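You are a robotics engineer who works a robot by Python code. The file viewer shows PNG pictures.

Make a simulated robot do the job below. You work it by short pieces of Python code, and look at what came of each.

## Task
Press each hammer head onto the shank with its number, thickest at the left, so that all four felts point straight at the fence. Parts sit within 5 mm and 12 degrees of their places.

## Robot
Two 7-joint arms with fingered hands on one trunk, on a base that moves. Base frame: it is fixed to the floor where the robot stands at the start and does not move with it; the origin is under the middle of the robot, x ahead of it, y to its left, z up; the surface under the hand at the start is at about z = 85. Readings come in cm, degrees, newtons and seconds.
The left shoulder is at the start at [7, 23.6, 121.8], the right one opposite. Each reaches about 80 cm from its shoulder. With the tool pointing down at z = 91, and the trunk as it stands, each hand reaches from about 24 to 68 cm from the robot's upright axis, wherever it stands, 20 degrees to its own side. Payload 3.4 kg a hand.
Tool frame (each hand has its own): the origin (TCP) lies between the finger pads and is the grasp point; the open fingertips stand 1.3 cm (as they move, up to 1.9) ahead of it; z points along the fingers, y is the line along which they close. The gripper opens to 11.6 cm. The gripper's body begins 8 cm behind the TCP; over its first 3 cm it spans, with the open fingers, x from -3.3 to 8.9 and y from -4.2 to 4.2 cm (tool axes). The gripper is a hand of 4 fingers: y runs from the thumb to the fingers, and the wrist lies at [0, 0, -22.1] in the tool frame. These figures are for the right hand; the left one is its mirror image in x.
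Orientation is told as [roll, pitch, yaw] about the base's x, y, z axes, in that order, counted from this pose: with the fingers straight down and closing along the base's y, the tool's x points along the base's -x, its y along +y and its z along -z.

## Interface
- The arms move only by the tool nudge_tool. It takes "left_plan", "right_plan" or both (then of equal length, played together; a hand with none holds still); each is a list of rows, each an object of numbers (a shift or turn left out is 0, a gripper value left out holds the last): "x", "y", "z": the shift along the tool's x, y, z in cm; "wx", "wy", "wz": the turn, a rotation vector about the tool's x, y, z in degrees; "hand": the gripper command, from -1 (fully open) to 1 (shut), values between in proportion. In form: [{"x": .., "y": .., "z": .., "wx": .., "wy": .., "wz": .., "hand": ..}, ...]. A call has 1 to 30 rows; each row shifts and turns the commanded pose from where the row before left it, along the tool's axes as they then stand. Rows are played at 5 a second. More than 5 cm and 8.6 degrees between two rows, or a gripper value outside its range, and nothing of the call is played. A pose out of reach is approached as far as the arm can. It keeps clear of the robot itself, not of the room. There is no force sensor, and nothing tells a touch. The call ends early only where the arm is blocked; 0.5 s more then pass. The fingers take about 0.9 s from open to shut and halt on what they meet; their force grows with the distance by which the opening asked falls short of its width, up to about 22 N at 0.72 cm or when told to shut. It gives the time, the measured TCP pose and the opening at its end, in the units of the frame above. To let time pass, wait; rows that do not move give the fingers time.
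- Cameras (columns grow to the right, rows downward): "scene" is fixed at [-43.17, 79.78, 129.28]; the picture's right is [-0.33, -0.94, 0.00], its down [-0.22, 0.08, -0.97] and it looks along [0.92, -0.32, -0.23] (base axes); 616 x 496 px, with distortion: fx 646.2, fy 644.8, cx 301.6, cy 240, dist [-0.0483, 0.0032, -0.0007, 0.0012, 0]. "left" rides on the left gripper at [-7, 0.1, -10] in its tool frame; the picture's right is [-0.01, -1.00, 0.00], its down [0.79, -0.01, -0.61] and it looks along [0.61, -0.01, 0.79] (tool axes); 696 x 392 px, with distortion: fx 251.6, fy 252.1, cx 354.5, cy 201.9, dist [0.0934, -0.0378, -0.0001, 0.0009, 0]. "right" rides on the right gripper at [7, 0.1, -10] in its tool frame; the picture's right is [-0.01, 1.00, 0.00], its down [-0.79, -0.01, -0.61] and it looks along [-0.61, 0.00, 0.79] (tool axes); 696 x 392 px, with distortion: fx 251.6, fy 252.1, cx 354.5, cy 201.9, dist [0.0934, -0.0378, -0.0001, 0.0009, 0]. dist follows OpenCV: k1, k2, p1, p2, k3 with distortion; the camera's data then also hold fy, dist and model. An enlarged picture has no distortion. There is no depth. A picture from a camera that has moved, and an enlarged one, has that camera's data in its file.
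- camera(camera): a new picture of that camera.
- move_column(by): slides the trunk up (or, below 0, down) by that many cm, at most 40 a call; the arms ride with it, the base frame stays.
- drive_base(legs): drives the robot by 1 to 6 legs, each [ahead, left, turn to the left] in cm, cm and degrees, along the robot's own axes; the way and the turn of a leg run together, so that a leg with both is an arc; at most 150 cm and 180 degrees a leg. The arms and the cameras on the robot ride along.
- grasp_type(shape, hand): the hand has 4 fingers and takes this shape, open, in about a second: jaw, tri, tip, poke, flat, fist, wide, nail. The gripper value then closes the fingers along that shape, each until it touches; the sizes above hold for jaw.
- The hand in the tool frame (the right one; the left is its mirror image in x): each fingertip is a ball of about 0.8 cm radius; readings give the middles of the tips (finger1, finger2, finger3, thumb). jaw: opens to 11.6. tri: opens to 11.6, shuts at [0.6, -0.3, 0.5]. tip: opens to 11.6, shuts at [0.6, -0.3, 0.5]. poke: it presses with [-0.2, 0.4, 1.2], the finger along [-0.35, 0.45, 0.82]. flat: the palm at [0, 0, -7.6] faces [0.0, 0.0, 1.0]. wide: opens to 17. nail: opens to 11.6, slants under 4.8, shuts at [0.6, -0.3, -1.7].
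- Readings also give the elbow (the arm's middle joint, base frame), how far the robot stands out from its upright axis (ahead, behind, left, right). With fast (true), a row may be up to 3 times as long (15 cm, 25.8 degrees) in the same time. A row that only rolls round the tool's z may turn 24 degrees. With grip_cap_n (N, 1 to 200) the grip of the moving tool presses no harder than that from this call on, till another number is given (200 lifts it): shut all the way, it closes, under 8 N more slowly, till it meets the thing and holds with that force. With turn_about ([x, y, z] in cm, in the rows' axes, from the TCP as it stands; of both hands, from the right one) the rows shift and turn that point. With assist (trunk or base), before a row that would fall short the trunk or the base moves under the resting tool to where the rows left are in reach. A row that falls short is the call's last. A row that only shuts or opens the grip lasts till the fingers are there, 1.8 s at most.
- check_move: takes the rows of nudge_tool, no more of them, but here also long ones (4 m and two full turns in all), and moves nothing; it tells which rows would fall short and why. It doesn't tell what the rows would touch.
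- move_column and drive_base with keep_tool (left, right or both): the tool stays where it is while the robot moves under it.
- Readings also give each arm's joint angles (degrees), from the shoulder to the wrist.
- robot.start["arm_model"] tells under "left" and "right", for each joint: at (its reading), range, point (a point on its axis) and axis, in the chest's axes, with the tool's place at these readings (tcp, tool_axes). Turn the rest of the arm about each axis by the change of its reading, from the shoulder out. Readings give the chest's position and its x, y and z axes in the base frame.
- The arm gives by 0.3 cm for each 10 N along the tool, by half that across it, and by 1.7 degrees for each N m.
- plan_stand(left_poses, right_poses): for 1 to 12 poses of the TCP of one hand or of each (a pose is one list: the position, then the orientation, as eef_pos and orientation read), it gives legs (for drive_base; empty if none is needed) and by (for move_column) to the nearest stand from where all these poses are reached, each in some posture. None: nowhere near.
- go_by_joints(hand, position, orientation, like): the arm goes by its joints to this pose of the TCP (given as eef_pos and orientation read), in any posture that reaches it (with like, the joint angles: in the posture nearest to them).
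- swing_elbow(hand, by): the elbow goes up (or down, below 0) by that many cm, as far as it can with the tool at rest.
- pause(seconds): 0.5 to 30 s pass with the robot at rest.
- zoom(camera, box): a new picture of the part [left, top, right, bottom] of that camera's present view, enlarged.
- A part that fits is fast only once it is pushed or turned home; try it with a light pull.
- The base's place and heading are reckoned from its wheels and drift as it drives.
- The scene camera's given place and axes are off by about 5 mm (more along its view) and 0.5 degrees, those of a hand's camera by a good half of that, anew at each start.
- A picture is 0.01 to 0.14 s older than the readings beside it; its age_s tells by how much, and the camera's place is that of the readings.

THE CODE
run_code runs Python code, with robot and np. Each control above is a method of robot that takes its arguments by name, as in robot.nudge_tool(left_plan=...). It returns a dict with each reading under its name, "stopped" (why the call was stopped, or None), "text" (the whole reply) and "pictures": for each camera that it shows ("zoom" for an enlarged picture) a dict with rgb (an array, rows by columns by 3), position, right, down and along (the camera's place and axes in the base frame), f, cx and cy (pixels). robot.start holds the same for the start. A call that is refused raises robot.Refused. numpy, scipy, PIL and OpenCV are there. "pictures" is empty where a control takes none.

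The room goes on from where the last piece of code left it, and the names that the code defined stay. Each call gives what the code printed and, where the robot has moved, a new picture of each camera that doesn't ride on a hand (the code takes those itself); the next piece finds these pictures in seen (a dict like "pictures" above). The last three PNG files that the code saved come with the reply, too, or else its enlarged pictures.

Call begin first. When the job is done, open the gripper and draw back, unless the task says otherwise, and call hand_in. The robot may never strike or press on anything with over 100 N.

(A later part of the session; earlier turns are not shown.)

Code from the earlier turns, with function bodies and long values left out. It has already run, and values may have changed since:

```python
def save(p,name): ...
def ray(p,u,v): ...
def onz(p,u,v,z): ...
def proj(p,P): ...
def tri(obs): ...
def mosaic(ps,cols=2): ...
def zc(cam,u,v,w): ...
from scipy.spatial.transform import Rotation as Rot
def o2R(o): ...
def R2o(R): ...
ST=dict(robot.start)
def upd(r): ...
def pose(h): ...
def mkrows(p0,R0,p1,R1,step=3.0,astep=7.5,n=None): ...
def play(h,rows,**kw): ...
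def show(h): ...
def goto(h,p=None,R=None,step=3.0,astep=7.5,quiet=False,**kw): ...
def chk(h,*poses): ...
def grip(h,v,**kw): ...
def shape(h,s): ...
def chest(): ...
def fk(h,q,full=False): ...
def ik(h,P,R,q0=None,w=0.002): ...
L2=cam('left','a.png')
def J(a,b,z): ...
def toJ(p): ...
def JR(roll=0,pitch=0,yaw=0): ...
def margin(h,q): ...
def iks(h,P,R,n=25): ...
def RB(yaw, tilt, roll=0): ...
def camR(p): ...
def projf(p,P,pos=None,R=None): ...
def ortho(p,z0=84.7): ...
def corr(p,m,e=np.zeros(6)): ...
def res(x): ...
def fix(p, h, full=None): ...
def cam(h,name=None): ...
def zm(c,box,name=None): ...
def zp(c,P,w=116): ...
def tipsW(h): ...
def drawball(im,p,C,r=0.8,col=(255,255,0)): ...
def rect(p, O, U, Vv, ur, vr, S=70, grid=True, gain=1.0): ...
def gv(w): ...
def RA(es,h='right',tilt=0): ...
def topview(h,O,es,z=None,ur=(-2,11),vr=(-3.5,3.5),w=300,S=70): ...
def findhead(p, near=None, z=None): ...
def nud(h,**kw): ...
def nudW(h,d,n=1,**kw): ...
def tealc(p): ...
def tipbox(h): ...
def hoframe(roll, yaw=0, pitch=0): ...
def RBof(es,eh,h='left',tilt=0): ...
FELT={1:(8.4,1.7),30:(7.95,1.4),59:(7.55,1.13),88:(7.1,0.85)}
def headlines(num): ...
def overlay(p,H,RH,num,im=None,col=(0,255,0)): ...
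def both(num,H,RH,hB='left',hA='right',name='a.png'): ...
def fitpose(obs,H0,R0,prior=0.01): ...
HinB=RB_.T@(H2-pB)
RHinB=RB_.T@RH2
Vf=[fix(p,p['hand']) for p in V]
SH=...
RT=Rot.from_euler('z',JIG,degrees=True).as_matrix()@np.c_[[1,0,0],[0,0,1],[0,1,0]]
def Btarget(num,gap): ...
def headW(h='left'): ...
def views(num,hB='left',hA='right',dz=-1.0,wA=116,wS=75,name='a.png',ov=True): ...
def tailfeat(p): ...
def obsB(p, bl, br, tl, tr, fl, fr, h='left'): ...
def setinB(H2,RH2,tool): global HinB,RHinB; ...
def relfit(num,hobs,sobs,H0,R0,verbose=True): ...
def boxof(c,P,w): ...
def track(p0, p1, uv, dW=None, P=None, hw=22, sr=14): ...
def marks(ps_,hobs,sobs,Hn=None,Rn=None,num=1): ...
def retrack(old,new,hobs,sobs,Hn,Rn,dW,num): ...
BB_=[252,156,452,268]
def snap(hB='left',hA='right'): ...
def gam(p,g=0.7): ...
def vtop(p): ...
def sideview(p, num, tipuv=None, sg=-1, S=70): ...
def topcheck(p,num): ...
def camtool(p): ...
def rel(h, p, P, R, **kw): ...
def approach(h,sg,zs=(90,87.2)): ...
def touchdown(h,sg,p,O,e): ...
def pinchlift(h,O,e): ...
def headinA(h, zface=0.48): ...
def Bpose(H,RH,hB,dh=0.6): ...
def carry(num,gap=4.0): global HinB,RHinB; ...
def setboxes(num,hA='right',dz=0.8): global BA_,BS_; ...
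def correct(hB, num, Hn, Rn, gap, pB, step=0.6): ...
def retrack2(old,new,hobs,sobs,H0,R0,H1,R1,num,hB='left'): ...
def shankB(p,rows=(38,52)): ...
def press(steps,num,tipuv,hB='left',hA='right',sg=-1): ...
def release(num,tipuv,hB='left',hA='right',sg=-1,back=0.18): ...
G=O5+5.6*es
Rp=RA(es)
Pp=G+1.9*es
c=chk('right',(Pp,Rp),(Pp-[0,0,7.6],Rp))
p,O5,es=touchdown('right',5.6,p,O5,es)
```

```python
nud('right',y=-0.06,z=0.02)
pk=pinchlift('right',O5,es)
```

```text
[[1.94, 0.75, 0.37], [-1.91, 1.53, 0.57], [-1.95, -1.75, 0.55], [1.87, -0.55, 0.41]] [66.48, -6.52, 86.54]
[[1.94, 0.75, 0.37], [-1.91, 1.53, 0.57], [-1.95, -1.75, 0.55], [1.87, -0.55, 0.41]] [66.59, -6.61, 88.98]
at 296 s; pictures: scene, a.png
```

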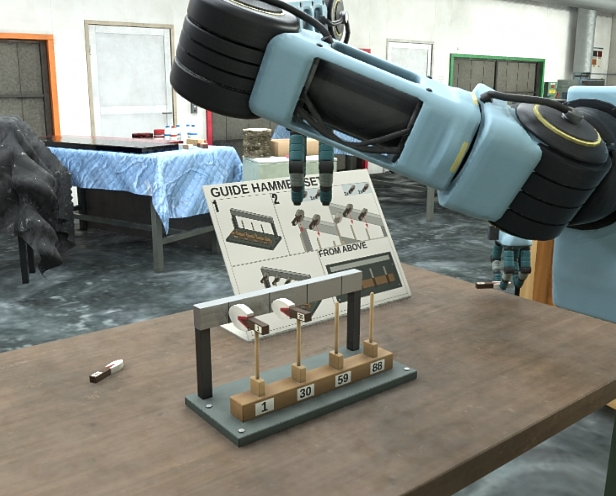

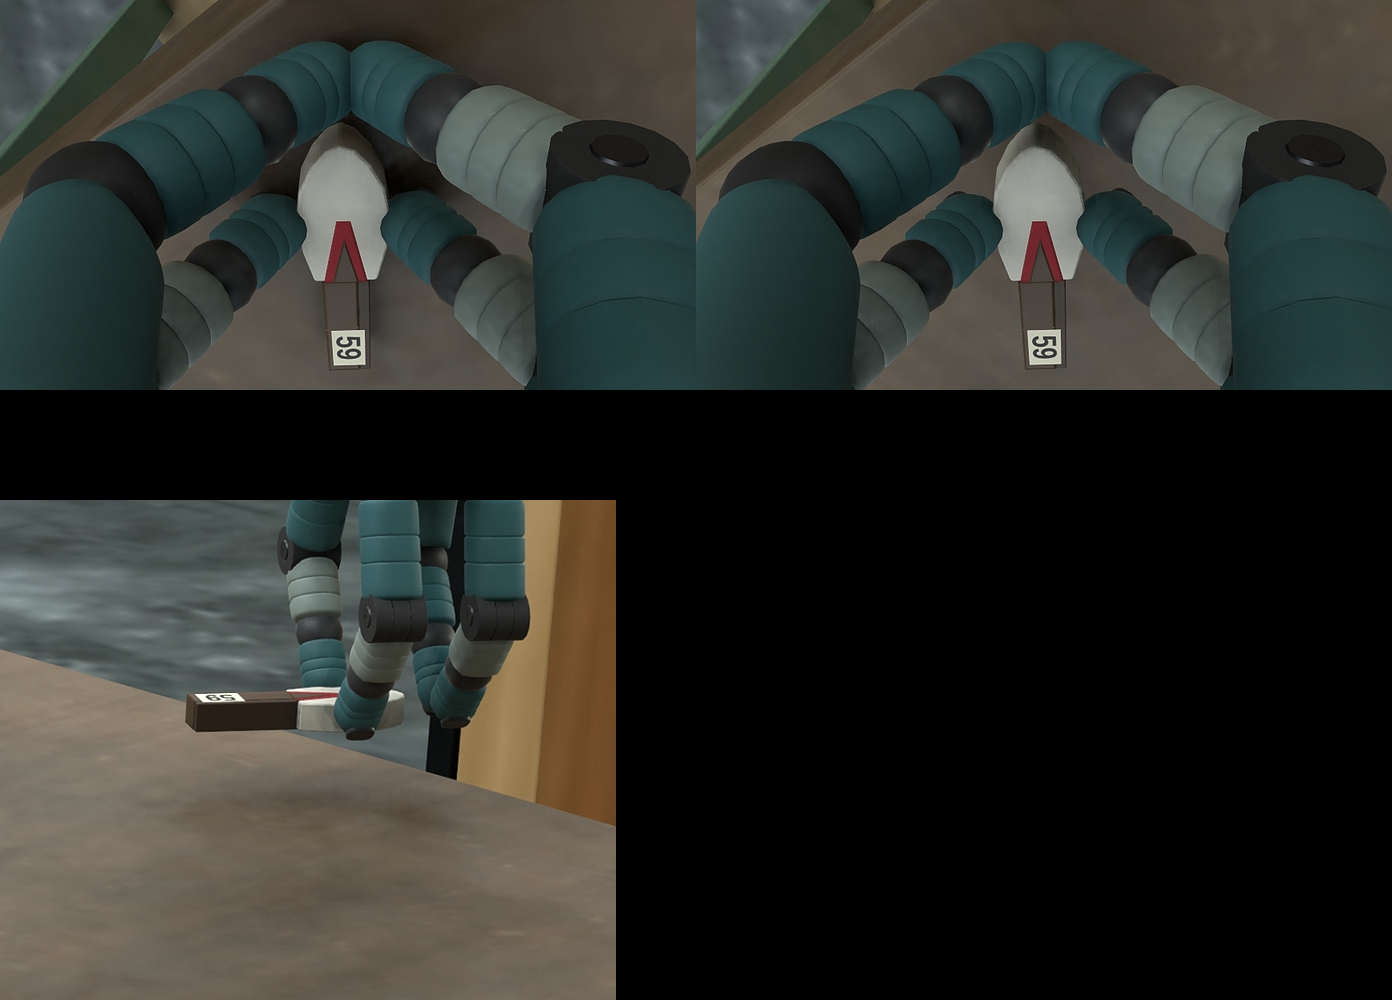

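```python
goto('right',J(56,-12,90),step=1.5,quiet=True)
pchk=zc('right',352,200,300)
Ra,s_,h_,n_=hoframe(60,0);Hh=J(52,-1,98);Pa=Hh+5.25*s_+1.05*n_
goto('right',J(50,-6,96),JR(15,0,30),step=2,astep=5,quiet=True)
goto('right',Pa,Ra,step=2,astep=5)
grip('left',gv(3.6))
H,RH,p=headinA('right',0.58)
Pb,Rb=Bpose(H,RH,'left')
goto('left',J(52,22,116),JR(-10,0,10),quiet=True)
goto('left',Pb+7*RH[:,1],Rb)
H,RH,p=headinA('right',0.58)
pl=zp('left',H+1.0*RH[:,0],170);pr=zp('right',H+1.0*RH[:,0],200)
save(mosaic([overlay(pl,H,RH,59),overlay(pr,H,RH,59),pl,pr]),'a.png')
```

```text
right pos [45.1, 12.86, 98.55] ori [60.5, 0.1, 18.0] w 0.35 q [67.3, 81.5, -88.4, 111.8, -35.0, 53.3, 88.7] elb [30.65, -26.09, 119.36]
tail in tool [-7.35  0.07  0.58] [ 1. -0. -0.]
left pos [50.49, 19.51, 104.69] ori [-29.4, 0.5, 18.1] w 3.62 q [95.1, 9.4, -92.4, 81.0, -74.2, 61.8, -21.7] elb [26.04, 52.62, 124.17]
tail in tool [-7.33  0.07  0.58] [ 1. -0. -0.]
at 309 s; pictures: scene, a.png
```

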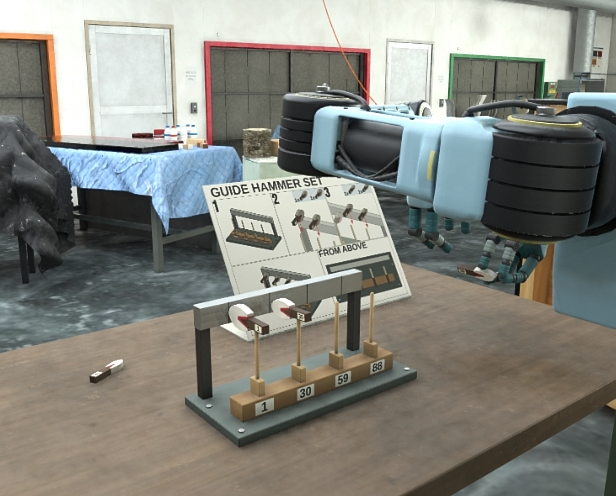

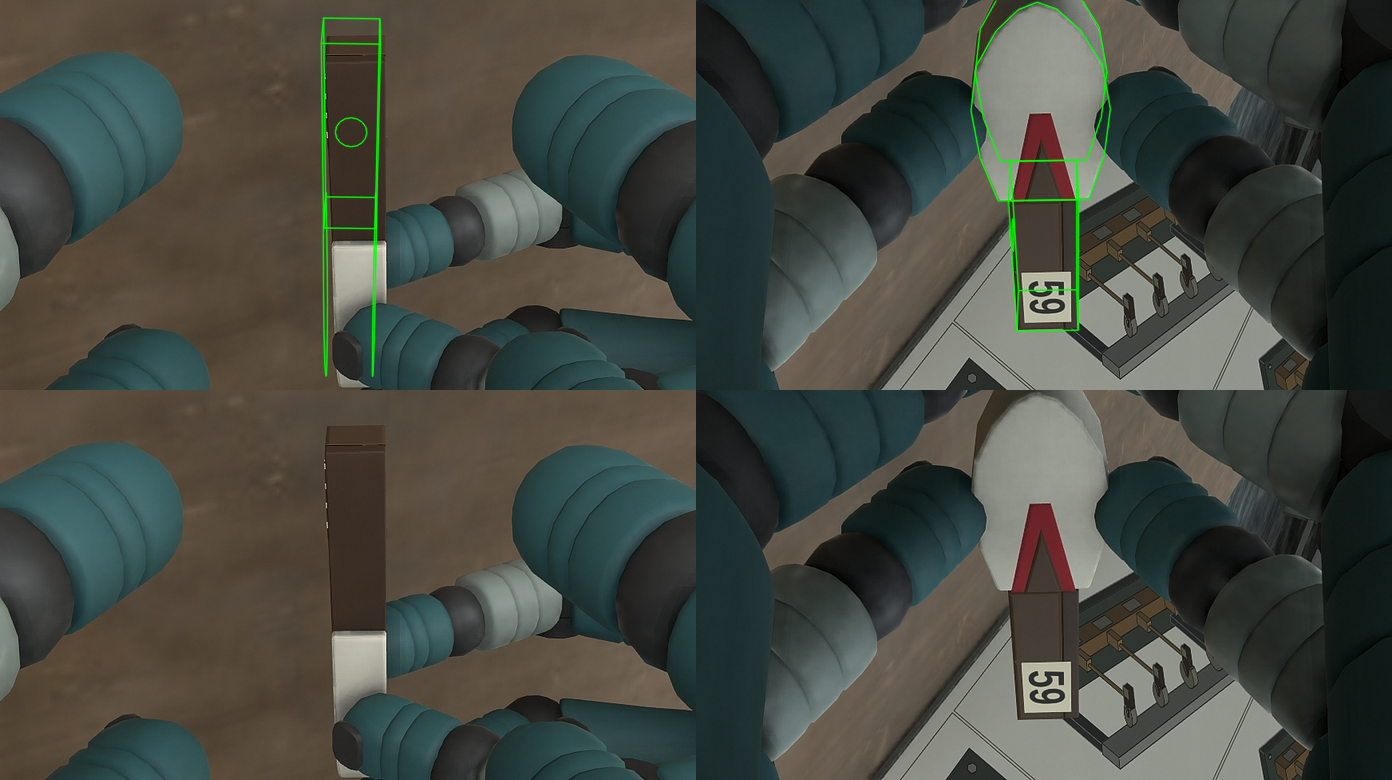

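```python
H=H+0.25*RH[:,0]+0.1*RH[:,2]
Pb,Rb=Bpose(H,RH,'left',0.55)
goto('left',Pb+2.5*RH[:,1],Rb,step=1.2,quiet=True)
goto('left',Pb,Rb,step=0.7)
grip('left',gv(1.9))
H,RH,p=headinA('right',0.52)
pl=zm('left',BB_);pr=zp('right',H+1.0*RH[:,0],200);t,R=camtool(pl);print('hole in B',R.T@(H-t));print((tipsW('left')-H)@RH)
save(mosaic([overlay(pl,H,RH,59),overlay(pr,H,RH,59),gam(pl),gam(pr)]),'a.png')
```

```text
left pos [51.28, 16.3, 98.45] ori [-29.5, -0.1, 18.3] w 3.62 q [89.2, 2.6, -96.4, 75.1, -78.8, 55.5, -21.7] elb [27.35, 49.4, 121.27]
tail in tool [-7.25  0.07  0.52] [ 1. -0.  0.]
hole in B [ 1.51 -0.16  0.54]
[[-3.71  0.14 -1.97]
 [ 0.17  0.13 -1.89]
 [ 0.09  0.11  1.59]
 [-3.61 -0.03  1.58]]
at 313 s; pictures: scene, a.png
```

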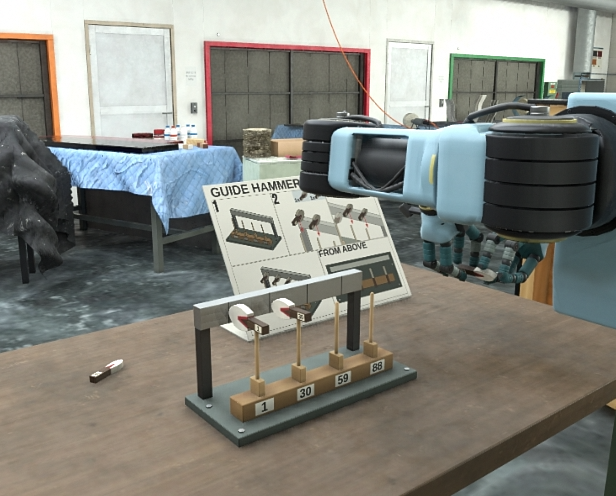

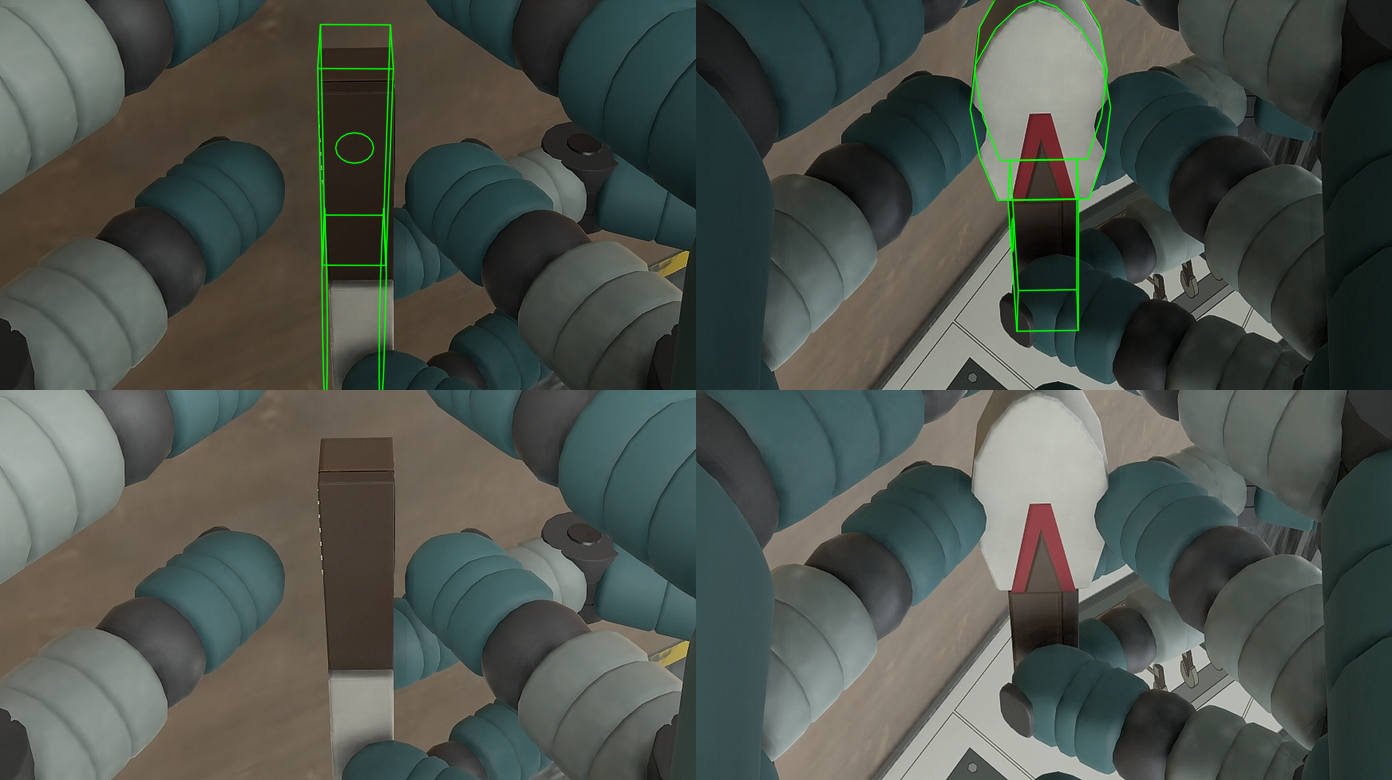

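```python
nudW('left',0.19*RH[:,2])
grip('left',1.0,grip_cap_n=10);upd(robot.pause(seconds=0.5));grip('left',1.0,grip_cap_n=200);print(ST['left_fingertips'])
p1=zm('left',BB_)
w=ST['left_fingertips'][1][1]-ST['left_fingertips'][2][1]
if 1.7<w<2.7:
    grip('right',gv(3.8));upd(robot.pause(seconds=0.5))
    play('right',[dict(z=-1.0,x=0.3)]*3+[dict(z=-1.5,x=0.5)]*2)
p2=zm('left',BB_);pr=zp('right',H+1.5*RH[:,0],200)
save(mosaic([p1,p2,overlay(pr,H,RH,59)]),'a.png')
```

```text
[[-1.81, 0.42, 0.41], [1.92, 0.97, 0.42], [1.94, -1.06, 0.44], [-1.8, -0.37, 0.26]]
at 319 s; pictures: scene, a.png
```

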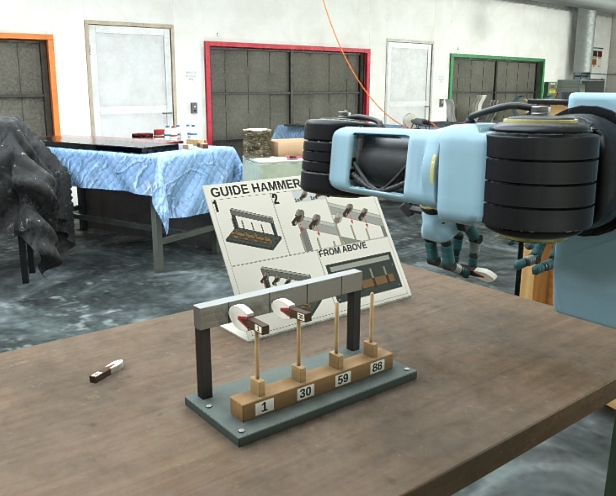

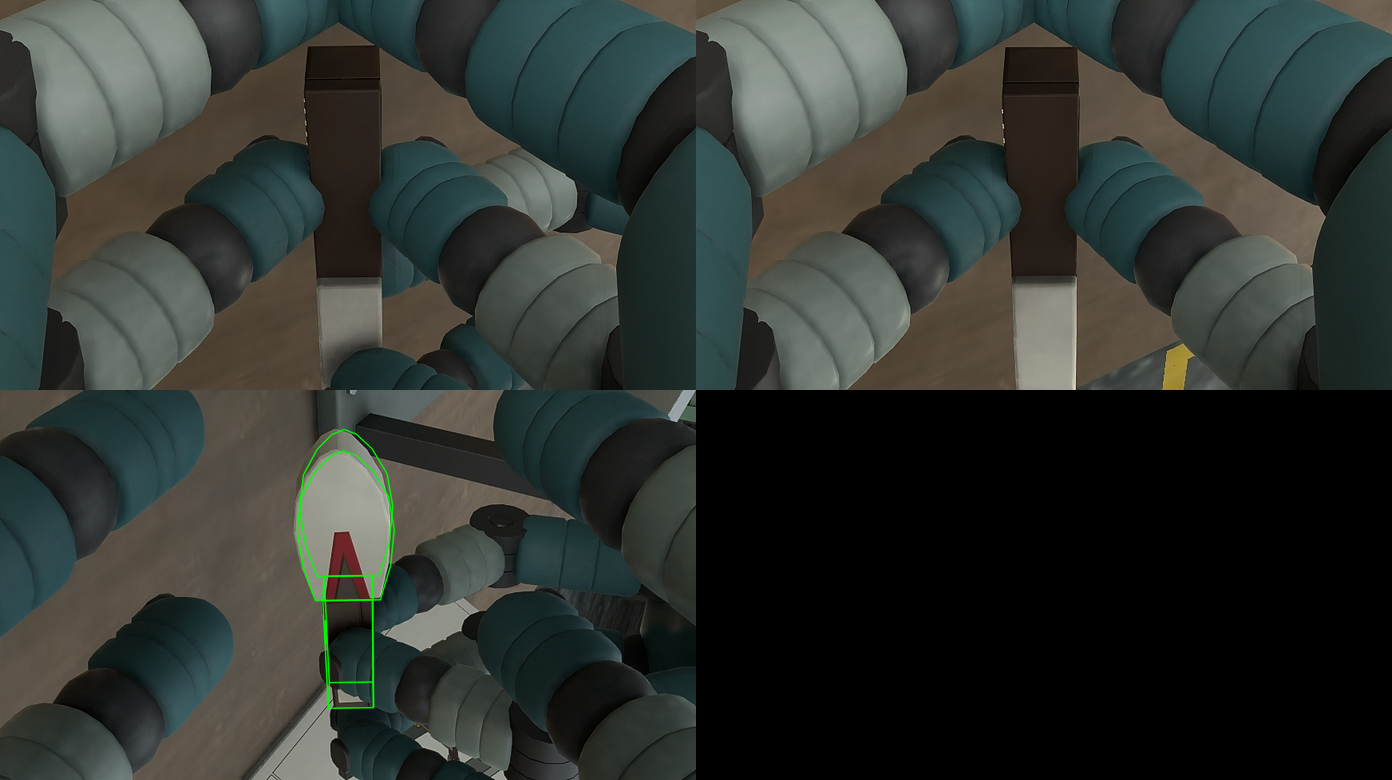

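```python
pr_=pose('right');goto('right',pr_[0]-5*pr_[1][:,2]-4*RH[:,0],quiet=True);grip('right',-1)
def carry(num,gap=3.0,pit=-2):
    global HinB,RHinB
    HinB=np.array([1.85,0,0.55]);RHinB=Rot.from_euler('y',pit,degrees=True).as_matrix()@np.c_[[1,0,0],[0,0,-1],[0,-1,0]]
    Pt,Rt=Btarget(num,gap);bb_=toJ(Pt)[1];print(R2o(Rt))
    way=[(J(52,8,110),JR(-10,0,0)),(J(50,8+(bb_-8)*.4,112),JR(0,0,60)),(J(49,8+(bb_-8)*.75,112),JR(0,0,120)),(Pt+[0,0,4],Rt)]
    c=chk('left',*way,Btarget(num,-1.5))
    if 'every row' not in c['text']: return
    for P,R in way: goto('left',P,R,step=2.5,astep=6,quiet=True)
    goto('left',Pt,Rt,step=1.2)
    goto('right',J(42,-4,102),JR(70,0,0),quiet=True)
    PV,RV=J(39,bb_-15.7,97.3),JR(80,0,0)
    c=chk('right',(PV,RV))
    if 'every row' in c['text']: goto('right',PV,RV)
carry(59)
setboxes(59)
pa,ps,pb=snap()
save(mosaic([gam(pa),gam(pb)],1),'a.png');save(ps,'b.png')
```

```text
[  -0.      2.   -161.31]
11 every row is in reach
left fingertips at the last pose, as now bent (base frame): [[34.7, 43.5, 98.3], [38.5, 44.2, 98.4], [37.9, 46.1, 98.4], [34.5, 44.3, 98.4]]
left pos [36.25, 44.51, 103.15] ori [0.0, 2.0, -161.5] w 0.1 q [132.2, 38.9, -129.5, 118.1, -67.0, 66.9, 153.7] elb [13.0, 62.45, 135.73]
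2 every row is in reach
right fingertips at the last pose, as now bent (base frame): [[30.1, 27.5, 103.7], [33.7, 28.7, 103.7], [34.4, 26.5, 90.7], [30.8, 25.3, 90.6]]
right pos [32.46, 26.47, 97.18] ori [79.7, 0.1, 18.7] w 11.58 q [55.2, 65.4, -95.7, 123.9, -13.1, 25.7, 61.6] elb [34.23, -21.51, 113.9]
at 336 s; pictures: scene, a.png, b.png
```

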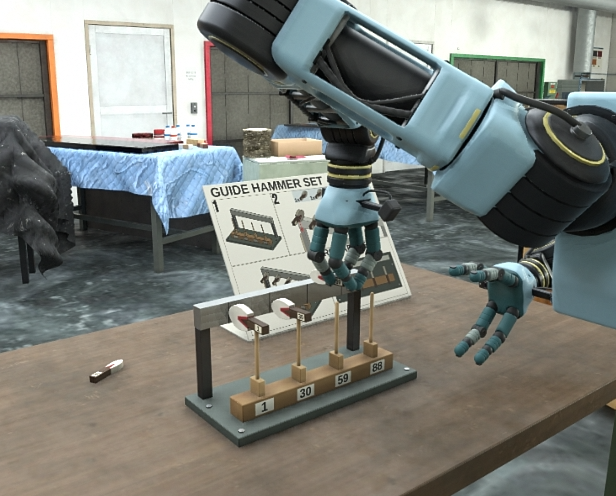

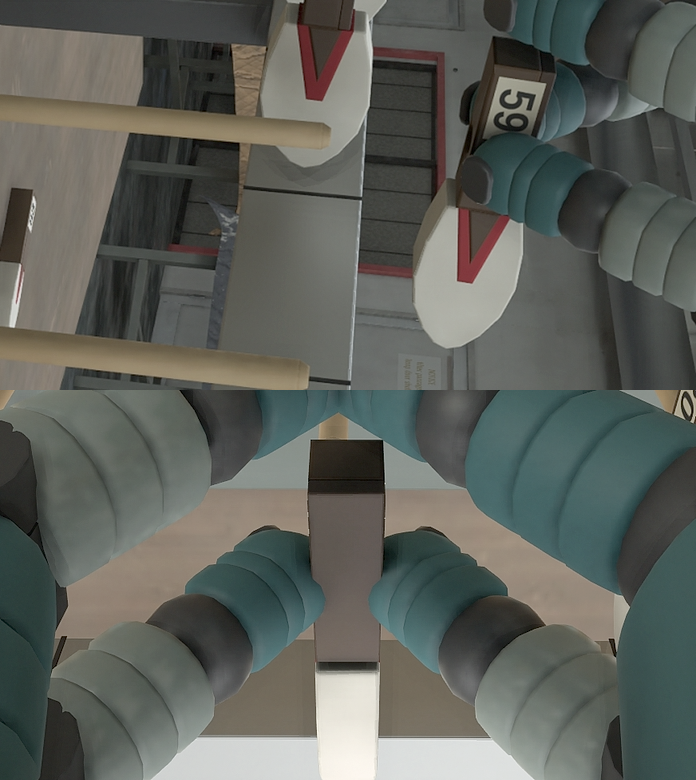

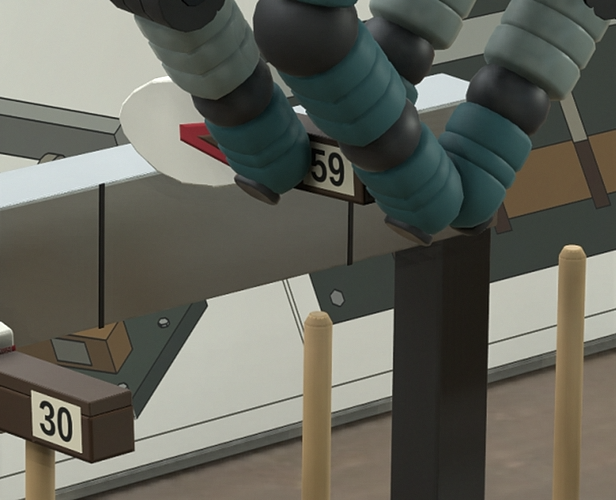

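```python
hobs=obsB(pb,(311,50),(382,50),(308,103),(384,103),(316,272),(380,272))+[(pa,(5.6,-.18,-.5),(457,281)),(pa,(5.6,.18,-.5),(473,283)),(pa,(3.6,-.55,-.5),(458,208)),(pa,(3.6,.55,-.5),(511,216)),(pa,(3.6,-.8,-.5),(446,206)),(pa,(3.6,-.8,.5),(446,179)),(pa,(0,-.6,-.5),(496,63)),(pa,(0,.6,-.5),(556,71)),(pa,(0,-.6,.5),(493,36)),(pa,(7.6,0,-.5),(448,348)),(ps,(5.6,.18,.5),(181,124)),(ps,(5.6,-.18,.5),(180,140)),(ps,(0,-.6,.5),(356,205))]
print(shankB(pb,(33,45)))
sobs=[(pa,'tip',(331,136)),(pa,'ax',(10,109)),(pb,'ax',shankB(pb,(33,45))),(ps,'tip',(318,315)),(ps,'ax',(316,490))]
Hn,Rn,off,ang=relfit(59,hobs,sobs,*headW())
Hg,Rg=correct('left',59,Hn,Rn,0.5,pb);show('left')
old=(pa,ps,pb);pa,ps,pb=snap()
hobs,sobs=retrack2(old,(pa,ps,pb),hobs,sobs,Hn,Rn,Hg,Rg,59)
sobs.append((pb,'ax',shankB(pb,(33,45))))
save(mosaic(marks((pa,pb),hobs,sobs),1),'a.png');save(marks((ps,),hobs,sobs)[0],'b.png')
Hn,Rn,off,ang=relfit(59,hobs,sobs,Hg,Rg)
```

```text
(np.float64(333.0), np.float64(39.0))
res [ 1. -0. -0.  0.  1.  0. -0.  0.  0. -0. -2. -0.  0.  0.  1.  1.  0. -0.
  1. -0.  0. -0.  0. -2. -1.  0.  1.  1. -0.  0. -1.  1. -1. -0. -0.  0.
  4.  0. -1.  0. -1.  0.  0. -0. -0.]
mouth - tip (es,up,en) [-0.01  2.83  0.32] angles(es,eh,en) [ 0.35  0.17 -4.44] sd [0.03 0.02 0.02 0.72 0.29 0.29]
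left pos [36.39, 44.29, 100.7] ori [-0.6, 6.3, -161.1] w 0.1 q [131.4, 37.3, -132.4, 122.3, -75.3, 60.9, 161.1] elb [13.84, 62.1, 135.91]
res [-0. -0. -0. -1. -0.  1. -0.  1.  1. -0. -1. -1.  1.  1.  1.  1.  0. -0.
  2. -3.  0.  0. -3. -5. -5.  1. -1. -1. -1.  0. -0.  2. -0.  1.  0.  0.
 -1.]
mouth - tip (es,up,en) [ 0.04  0.53 -0.  ] angles(es,eh,en) [-0.15 -0.75 -0.94] sd [0.03 0.03 0.03 0.79 0.49 0.32]
at 338 s; pictures: scene, a.png, b.png
```

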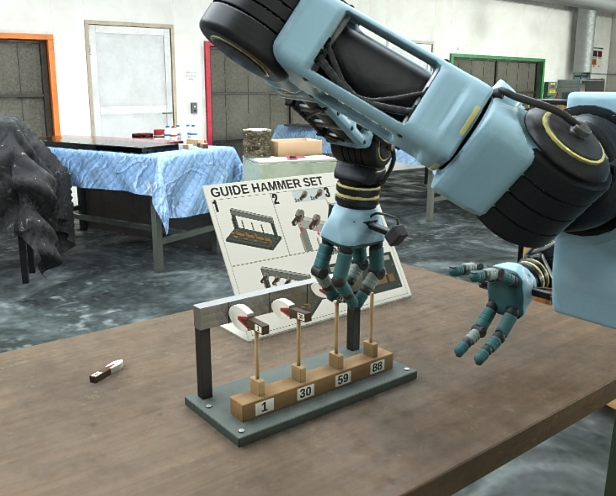

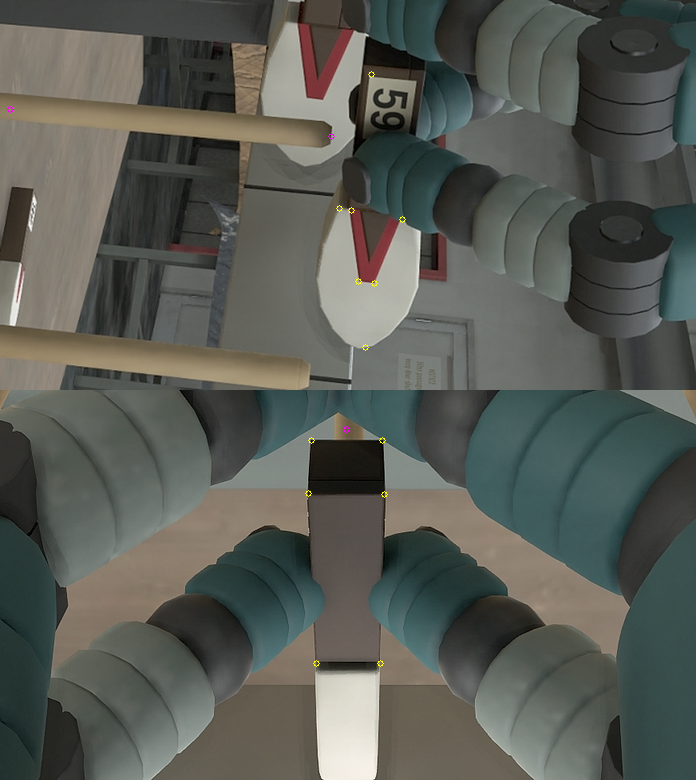

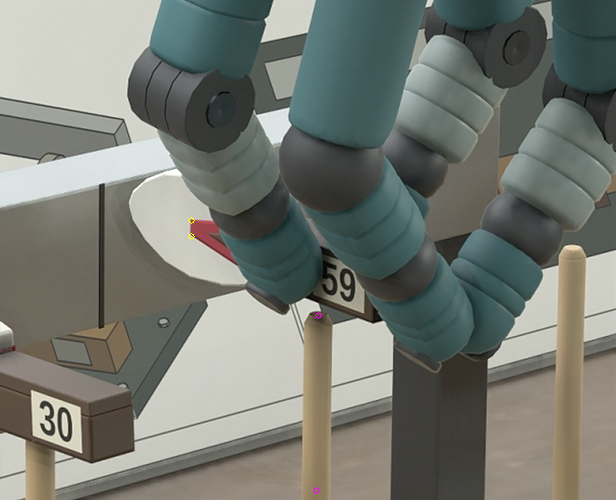

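```python
nudW('left',-0.03*RT[:,0]+0.02*RT[:,2])
press([(0.55,0),(0.3,0),(0.25,0)],59,(331,135))
```

```text
0.55 [36.3, 44.45, 100.27] (308, 385, 50, 106) [ 1.92  0.97  0.42  1.94 -1.06  0.44]
0.3 [36.2, 44.41, 100.01] (308, 385, 48, 99) [ 1.92  0.97  0.42  1.94 -1.06  0.44]
0.25 [36.28, 44.28, 99.96] (309, 385, 50, 100) [ 1.92  0.97  0.42  1.94 -1.06  0.44]
at 341 s; pictures: scene, a.png
```

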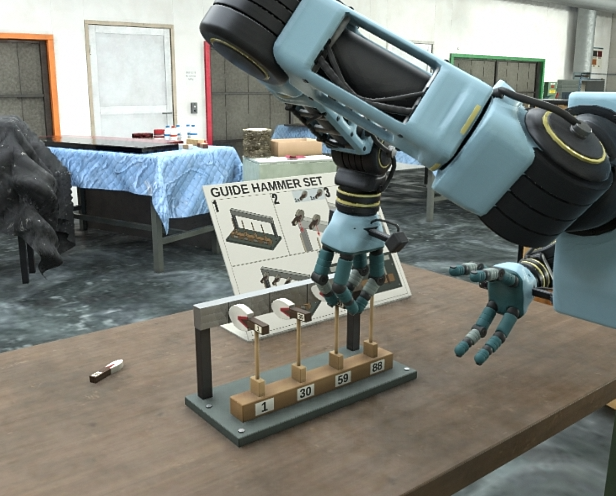

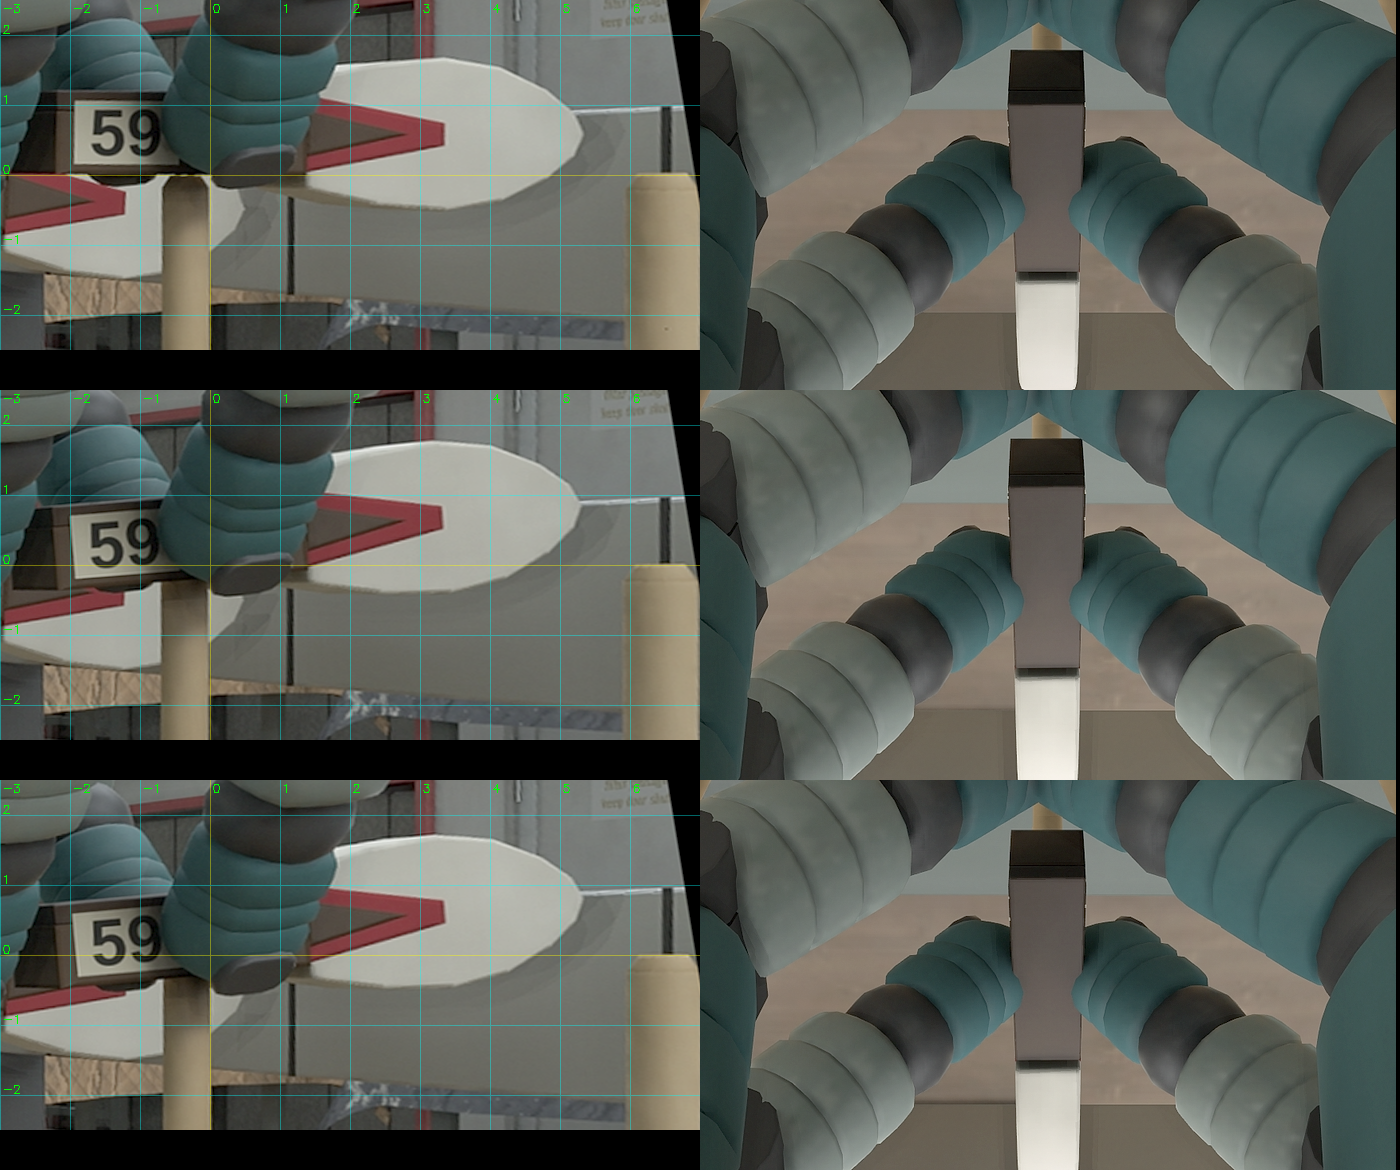

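```python
press([(0.12,0.09),(0.25,0.02),(0.25,0)],59,(331,135))
```

```text
0.12 [36.23, 44.34, 99.73] (309, 386, 52, 105) [ 1.9   0.9   0.41  1.97 -1.13  0.42]
0.25 [36.32, 44.33, 99.64] (310, 388, 58, 118) [ 1.9   0.9   0.41  1.97 -1.13  0.42]
0.25 [36.24, 44.3, 99.51] (309, 387, 58, 116) [ 1.9   0.9   0.41  1.83 -0.98  0.39]
at 343 s; pictures: scene, a.png
```

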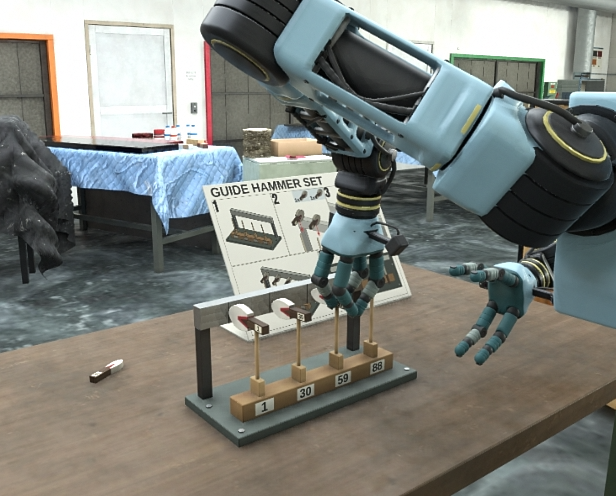

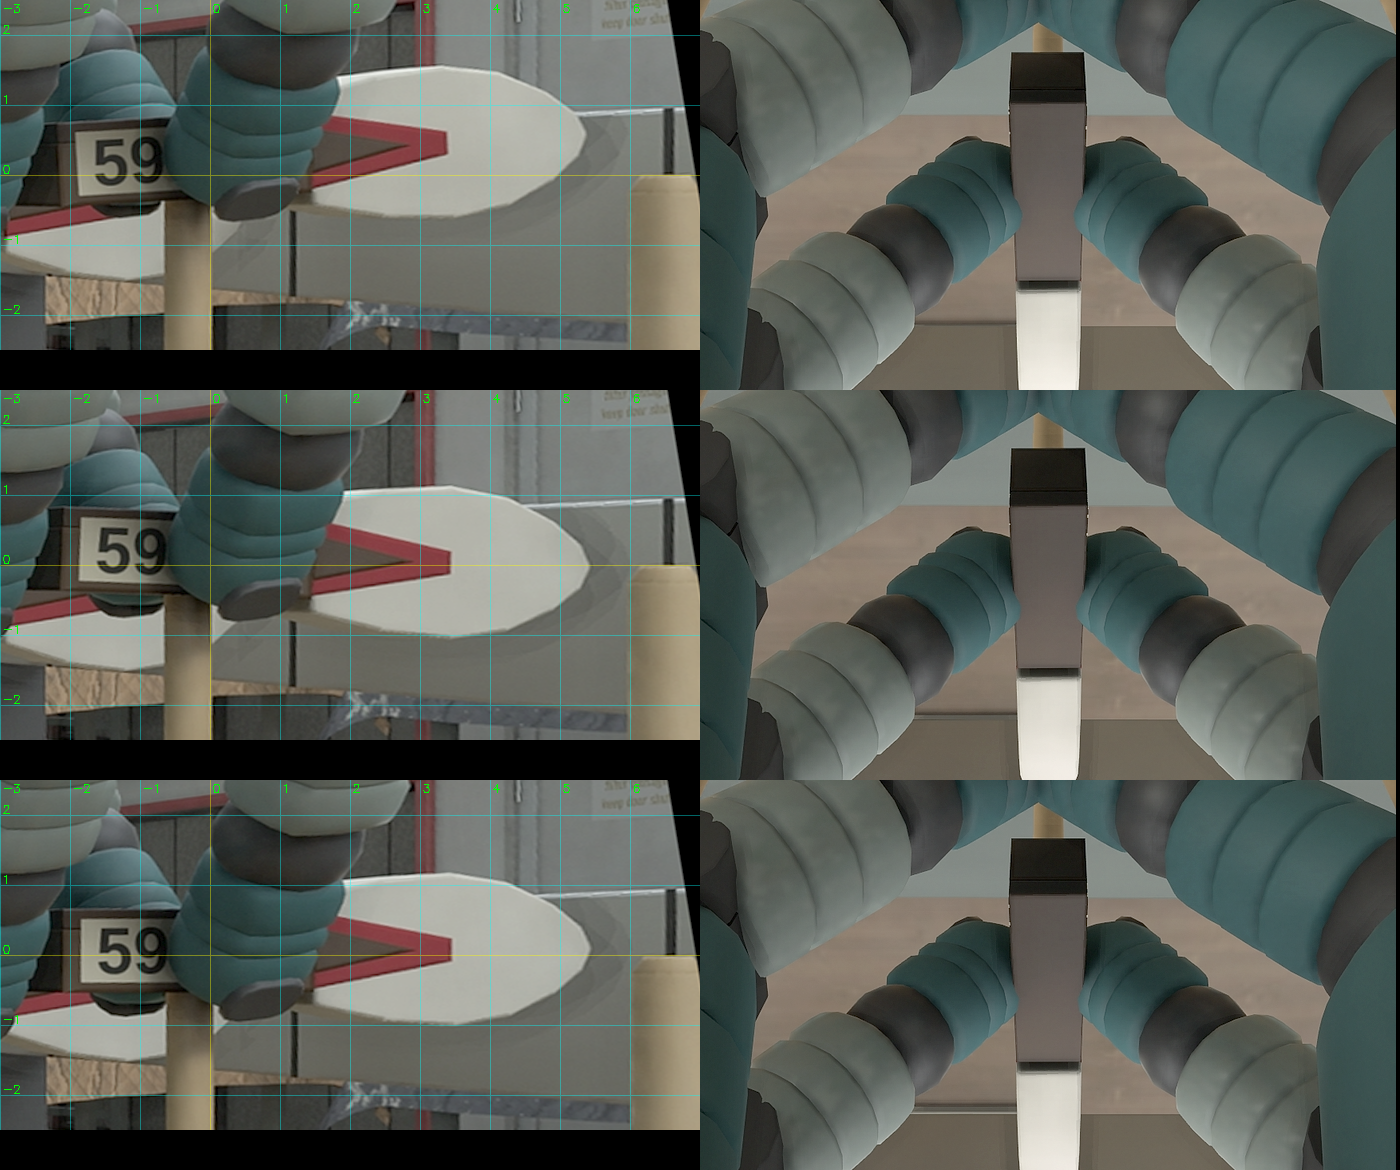

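```python
press([(0.25,0.0),(0.25,0.0),(0.2,0)],59,(331,135))
```

```text
0.25 [36.27, 44.34, 99.06] (309, 387, 56, 111) [ 1.9   0.9   0.41  1.83 -0.98  0.39]
0.25 [36.41, 44.42, 99.07] (308, 386, 58, 114) [ 1.9   0.9   0.41  1.83 -0.98  0.39]
0.2 [36.29, 44.37, 99.01] (309, 387, 60, 115) [ 1.9   0.9   0.41  1.83 -0.98  0.39]
at 345 s; pictures: scene, a.png
```

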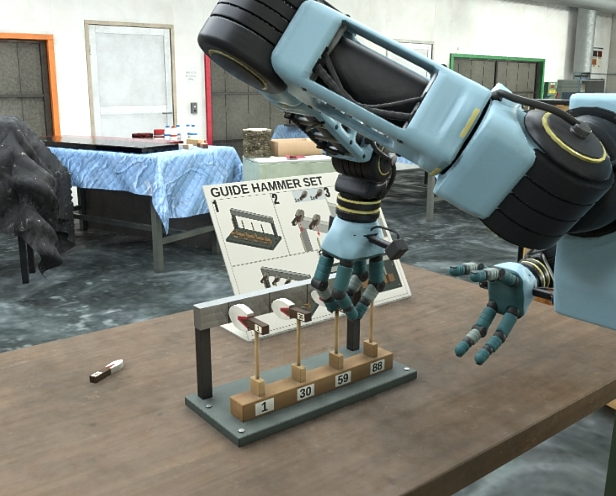

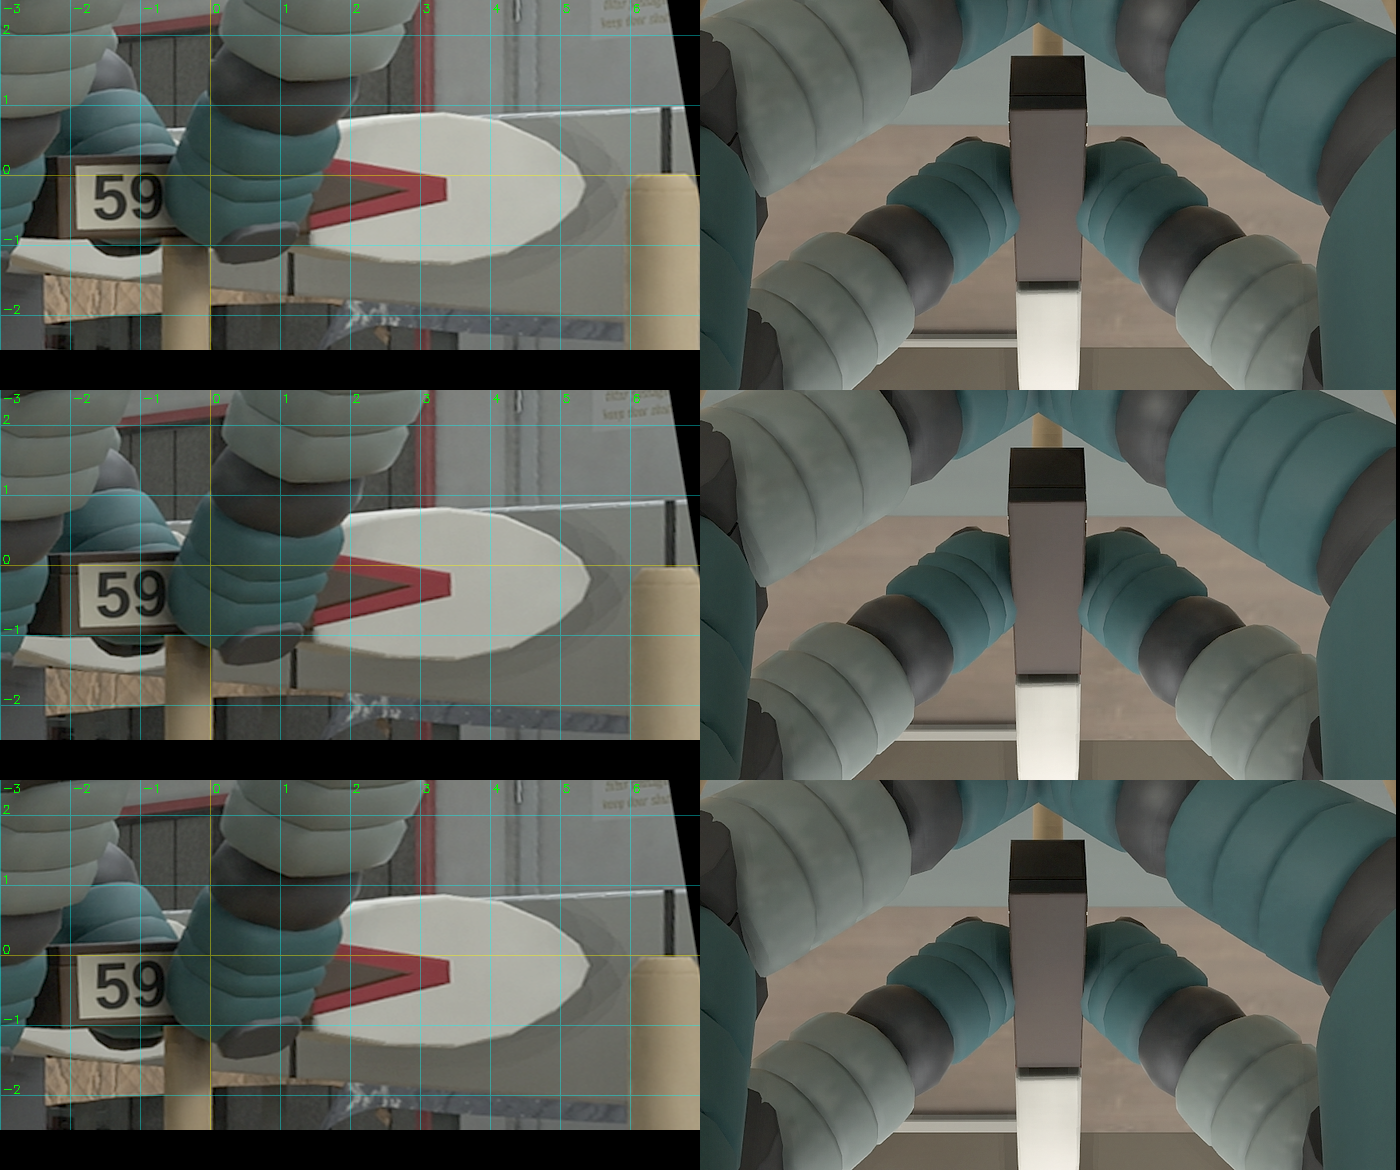

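```python
press([(-0.85,-0.03),(-0.27,0)],59,(331,135))
```

```text
-0.85 [36.25, 44.32, 99.26] (309, 386, 51, 104) [ 1.9   0.9   0.41  1.83 -0.98  0.39]
-0.27 [36.24, 44.3, 99.4] (309, 385, 47, 101) [ 1.88  1.03  0.37  1.83 -0.98  0.39]
at 347 s; pictures: scene, a.png
```

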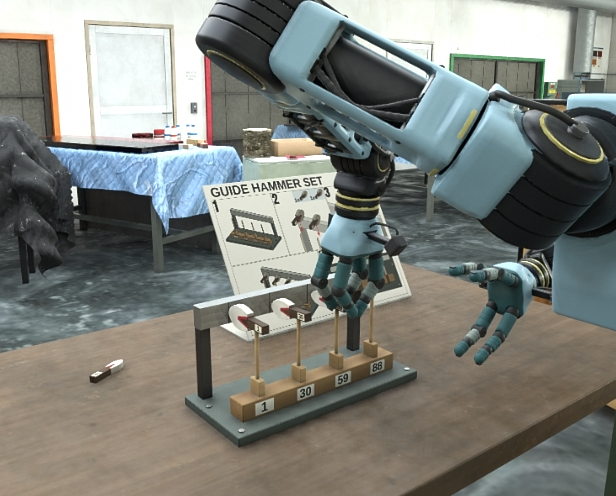

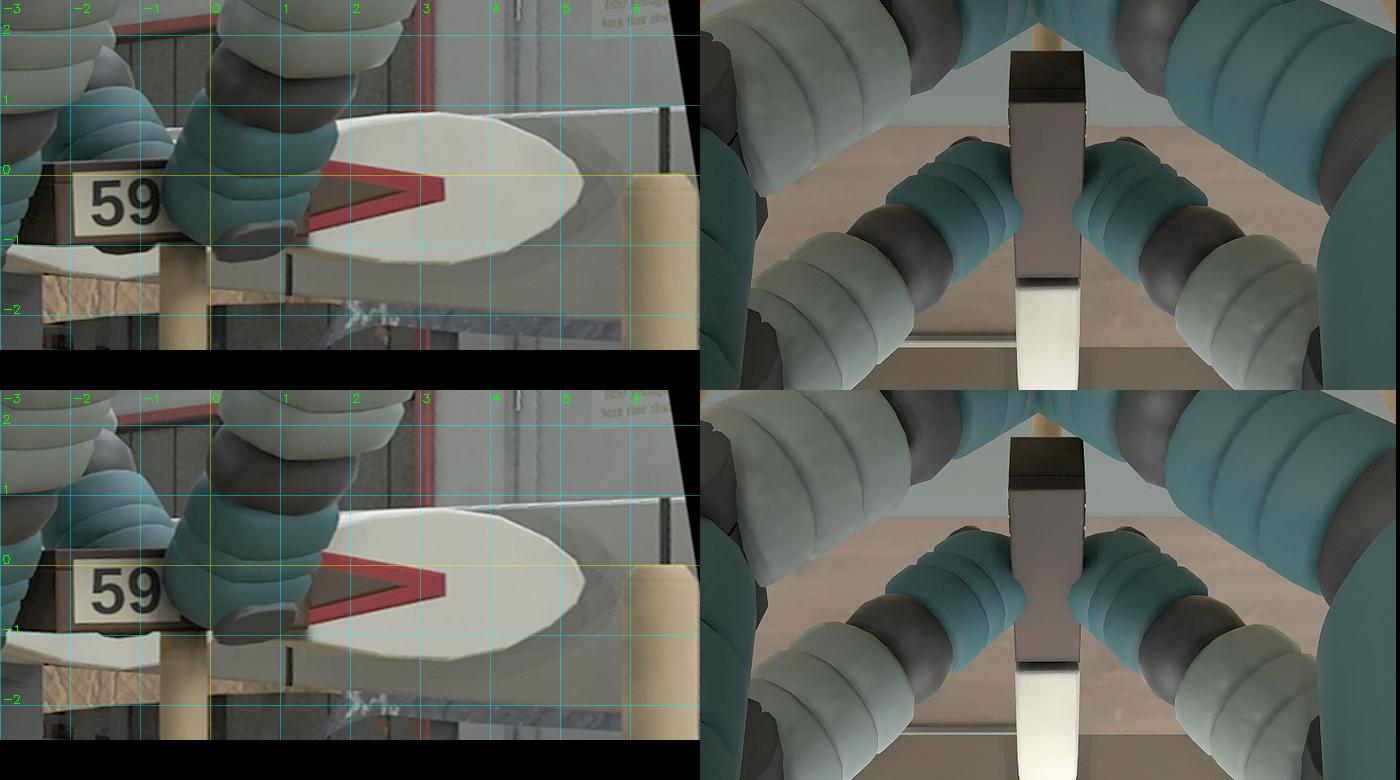

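```python
release(59,(331,135),back=0.17)
nudW('left',[0,0,6],3)
goto('left',J(49,34,115),JR(0,0,120),quiet=True);goto('left',J(50,40,116),JR(0,0,50),quiet=True);goto('left',J(52,46,114),JR(0,0,0))
goto('right',J(42,2,104),JR(60,0,0),quiet=True);goto('right',J(48,0,114),JR(0,0,10))
for u,v in [(110,230),(140,232),(10,330)]: print('conveyor',toJ(onz(L2,u,v,80)))
for u,v in [(262,253),(245,218),(420,253)]: print('floor',toJ(onz(L2,u,v,0)))
print('robot',toJ(list(ST['robot x, y, heading'][:2])+[0]))
cam('left','b.png');
```

```text
left pos [34.67, 60.17, 113.88] ori [0.0, 0.0, 18.5] w 2.95 q [124.2, 62.4, -106.3, 102.4, -71.9, 100.6, -50.8] elb [5.76, 67.79, 129.75]
right pos [45.25, 15.17, 114.22] ori [-0.1, -0.1, 28.4] w 11.58 q [114.2, 48.3, -90.7, 112.3, -68.6, 99.7, 145.9] elb [39.45, -14.34, 130.11]
conveyor [ -1.99 118.33  80.  ]
conveyor [ -2.72 111.1   80.  ]
conveyor [-57.89 190.34  80.  ]
floor [-103.92  122.77    0.  ]
floor [-68.32 126.82   0.  ]
floor [-103.01    1.07    0.  ]
robot [ 7.24 16.06  0.  ]
at 363 s; pictures: scene, a.png, b.png
```

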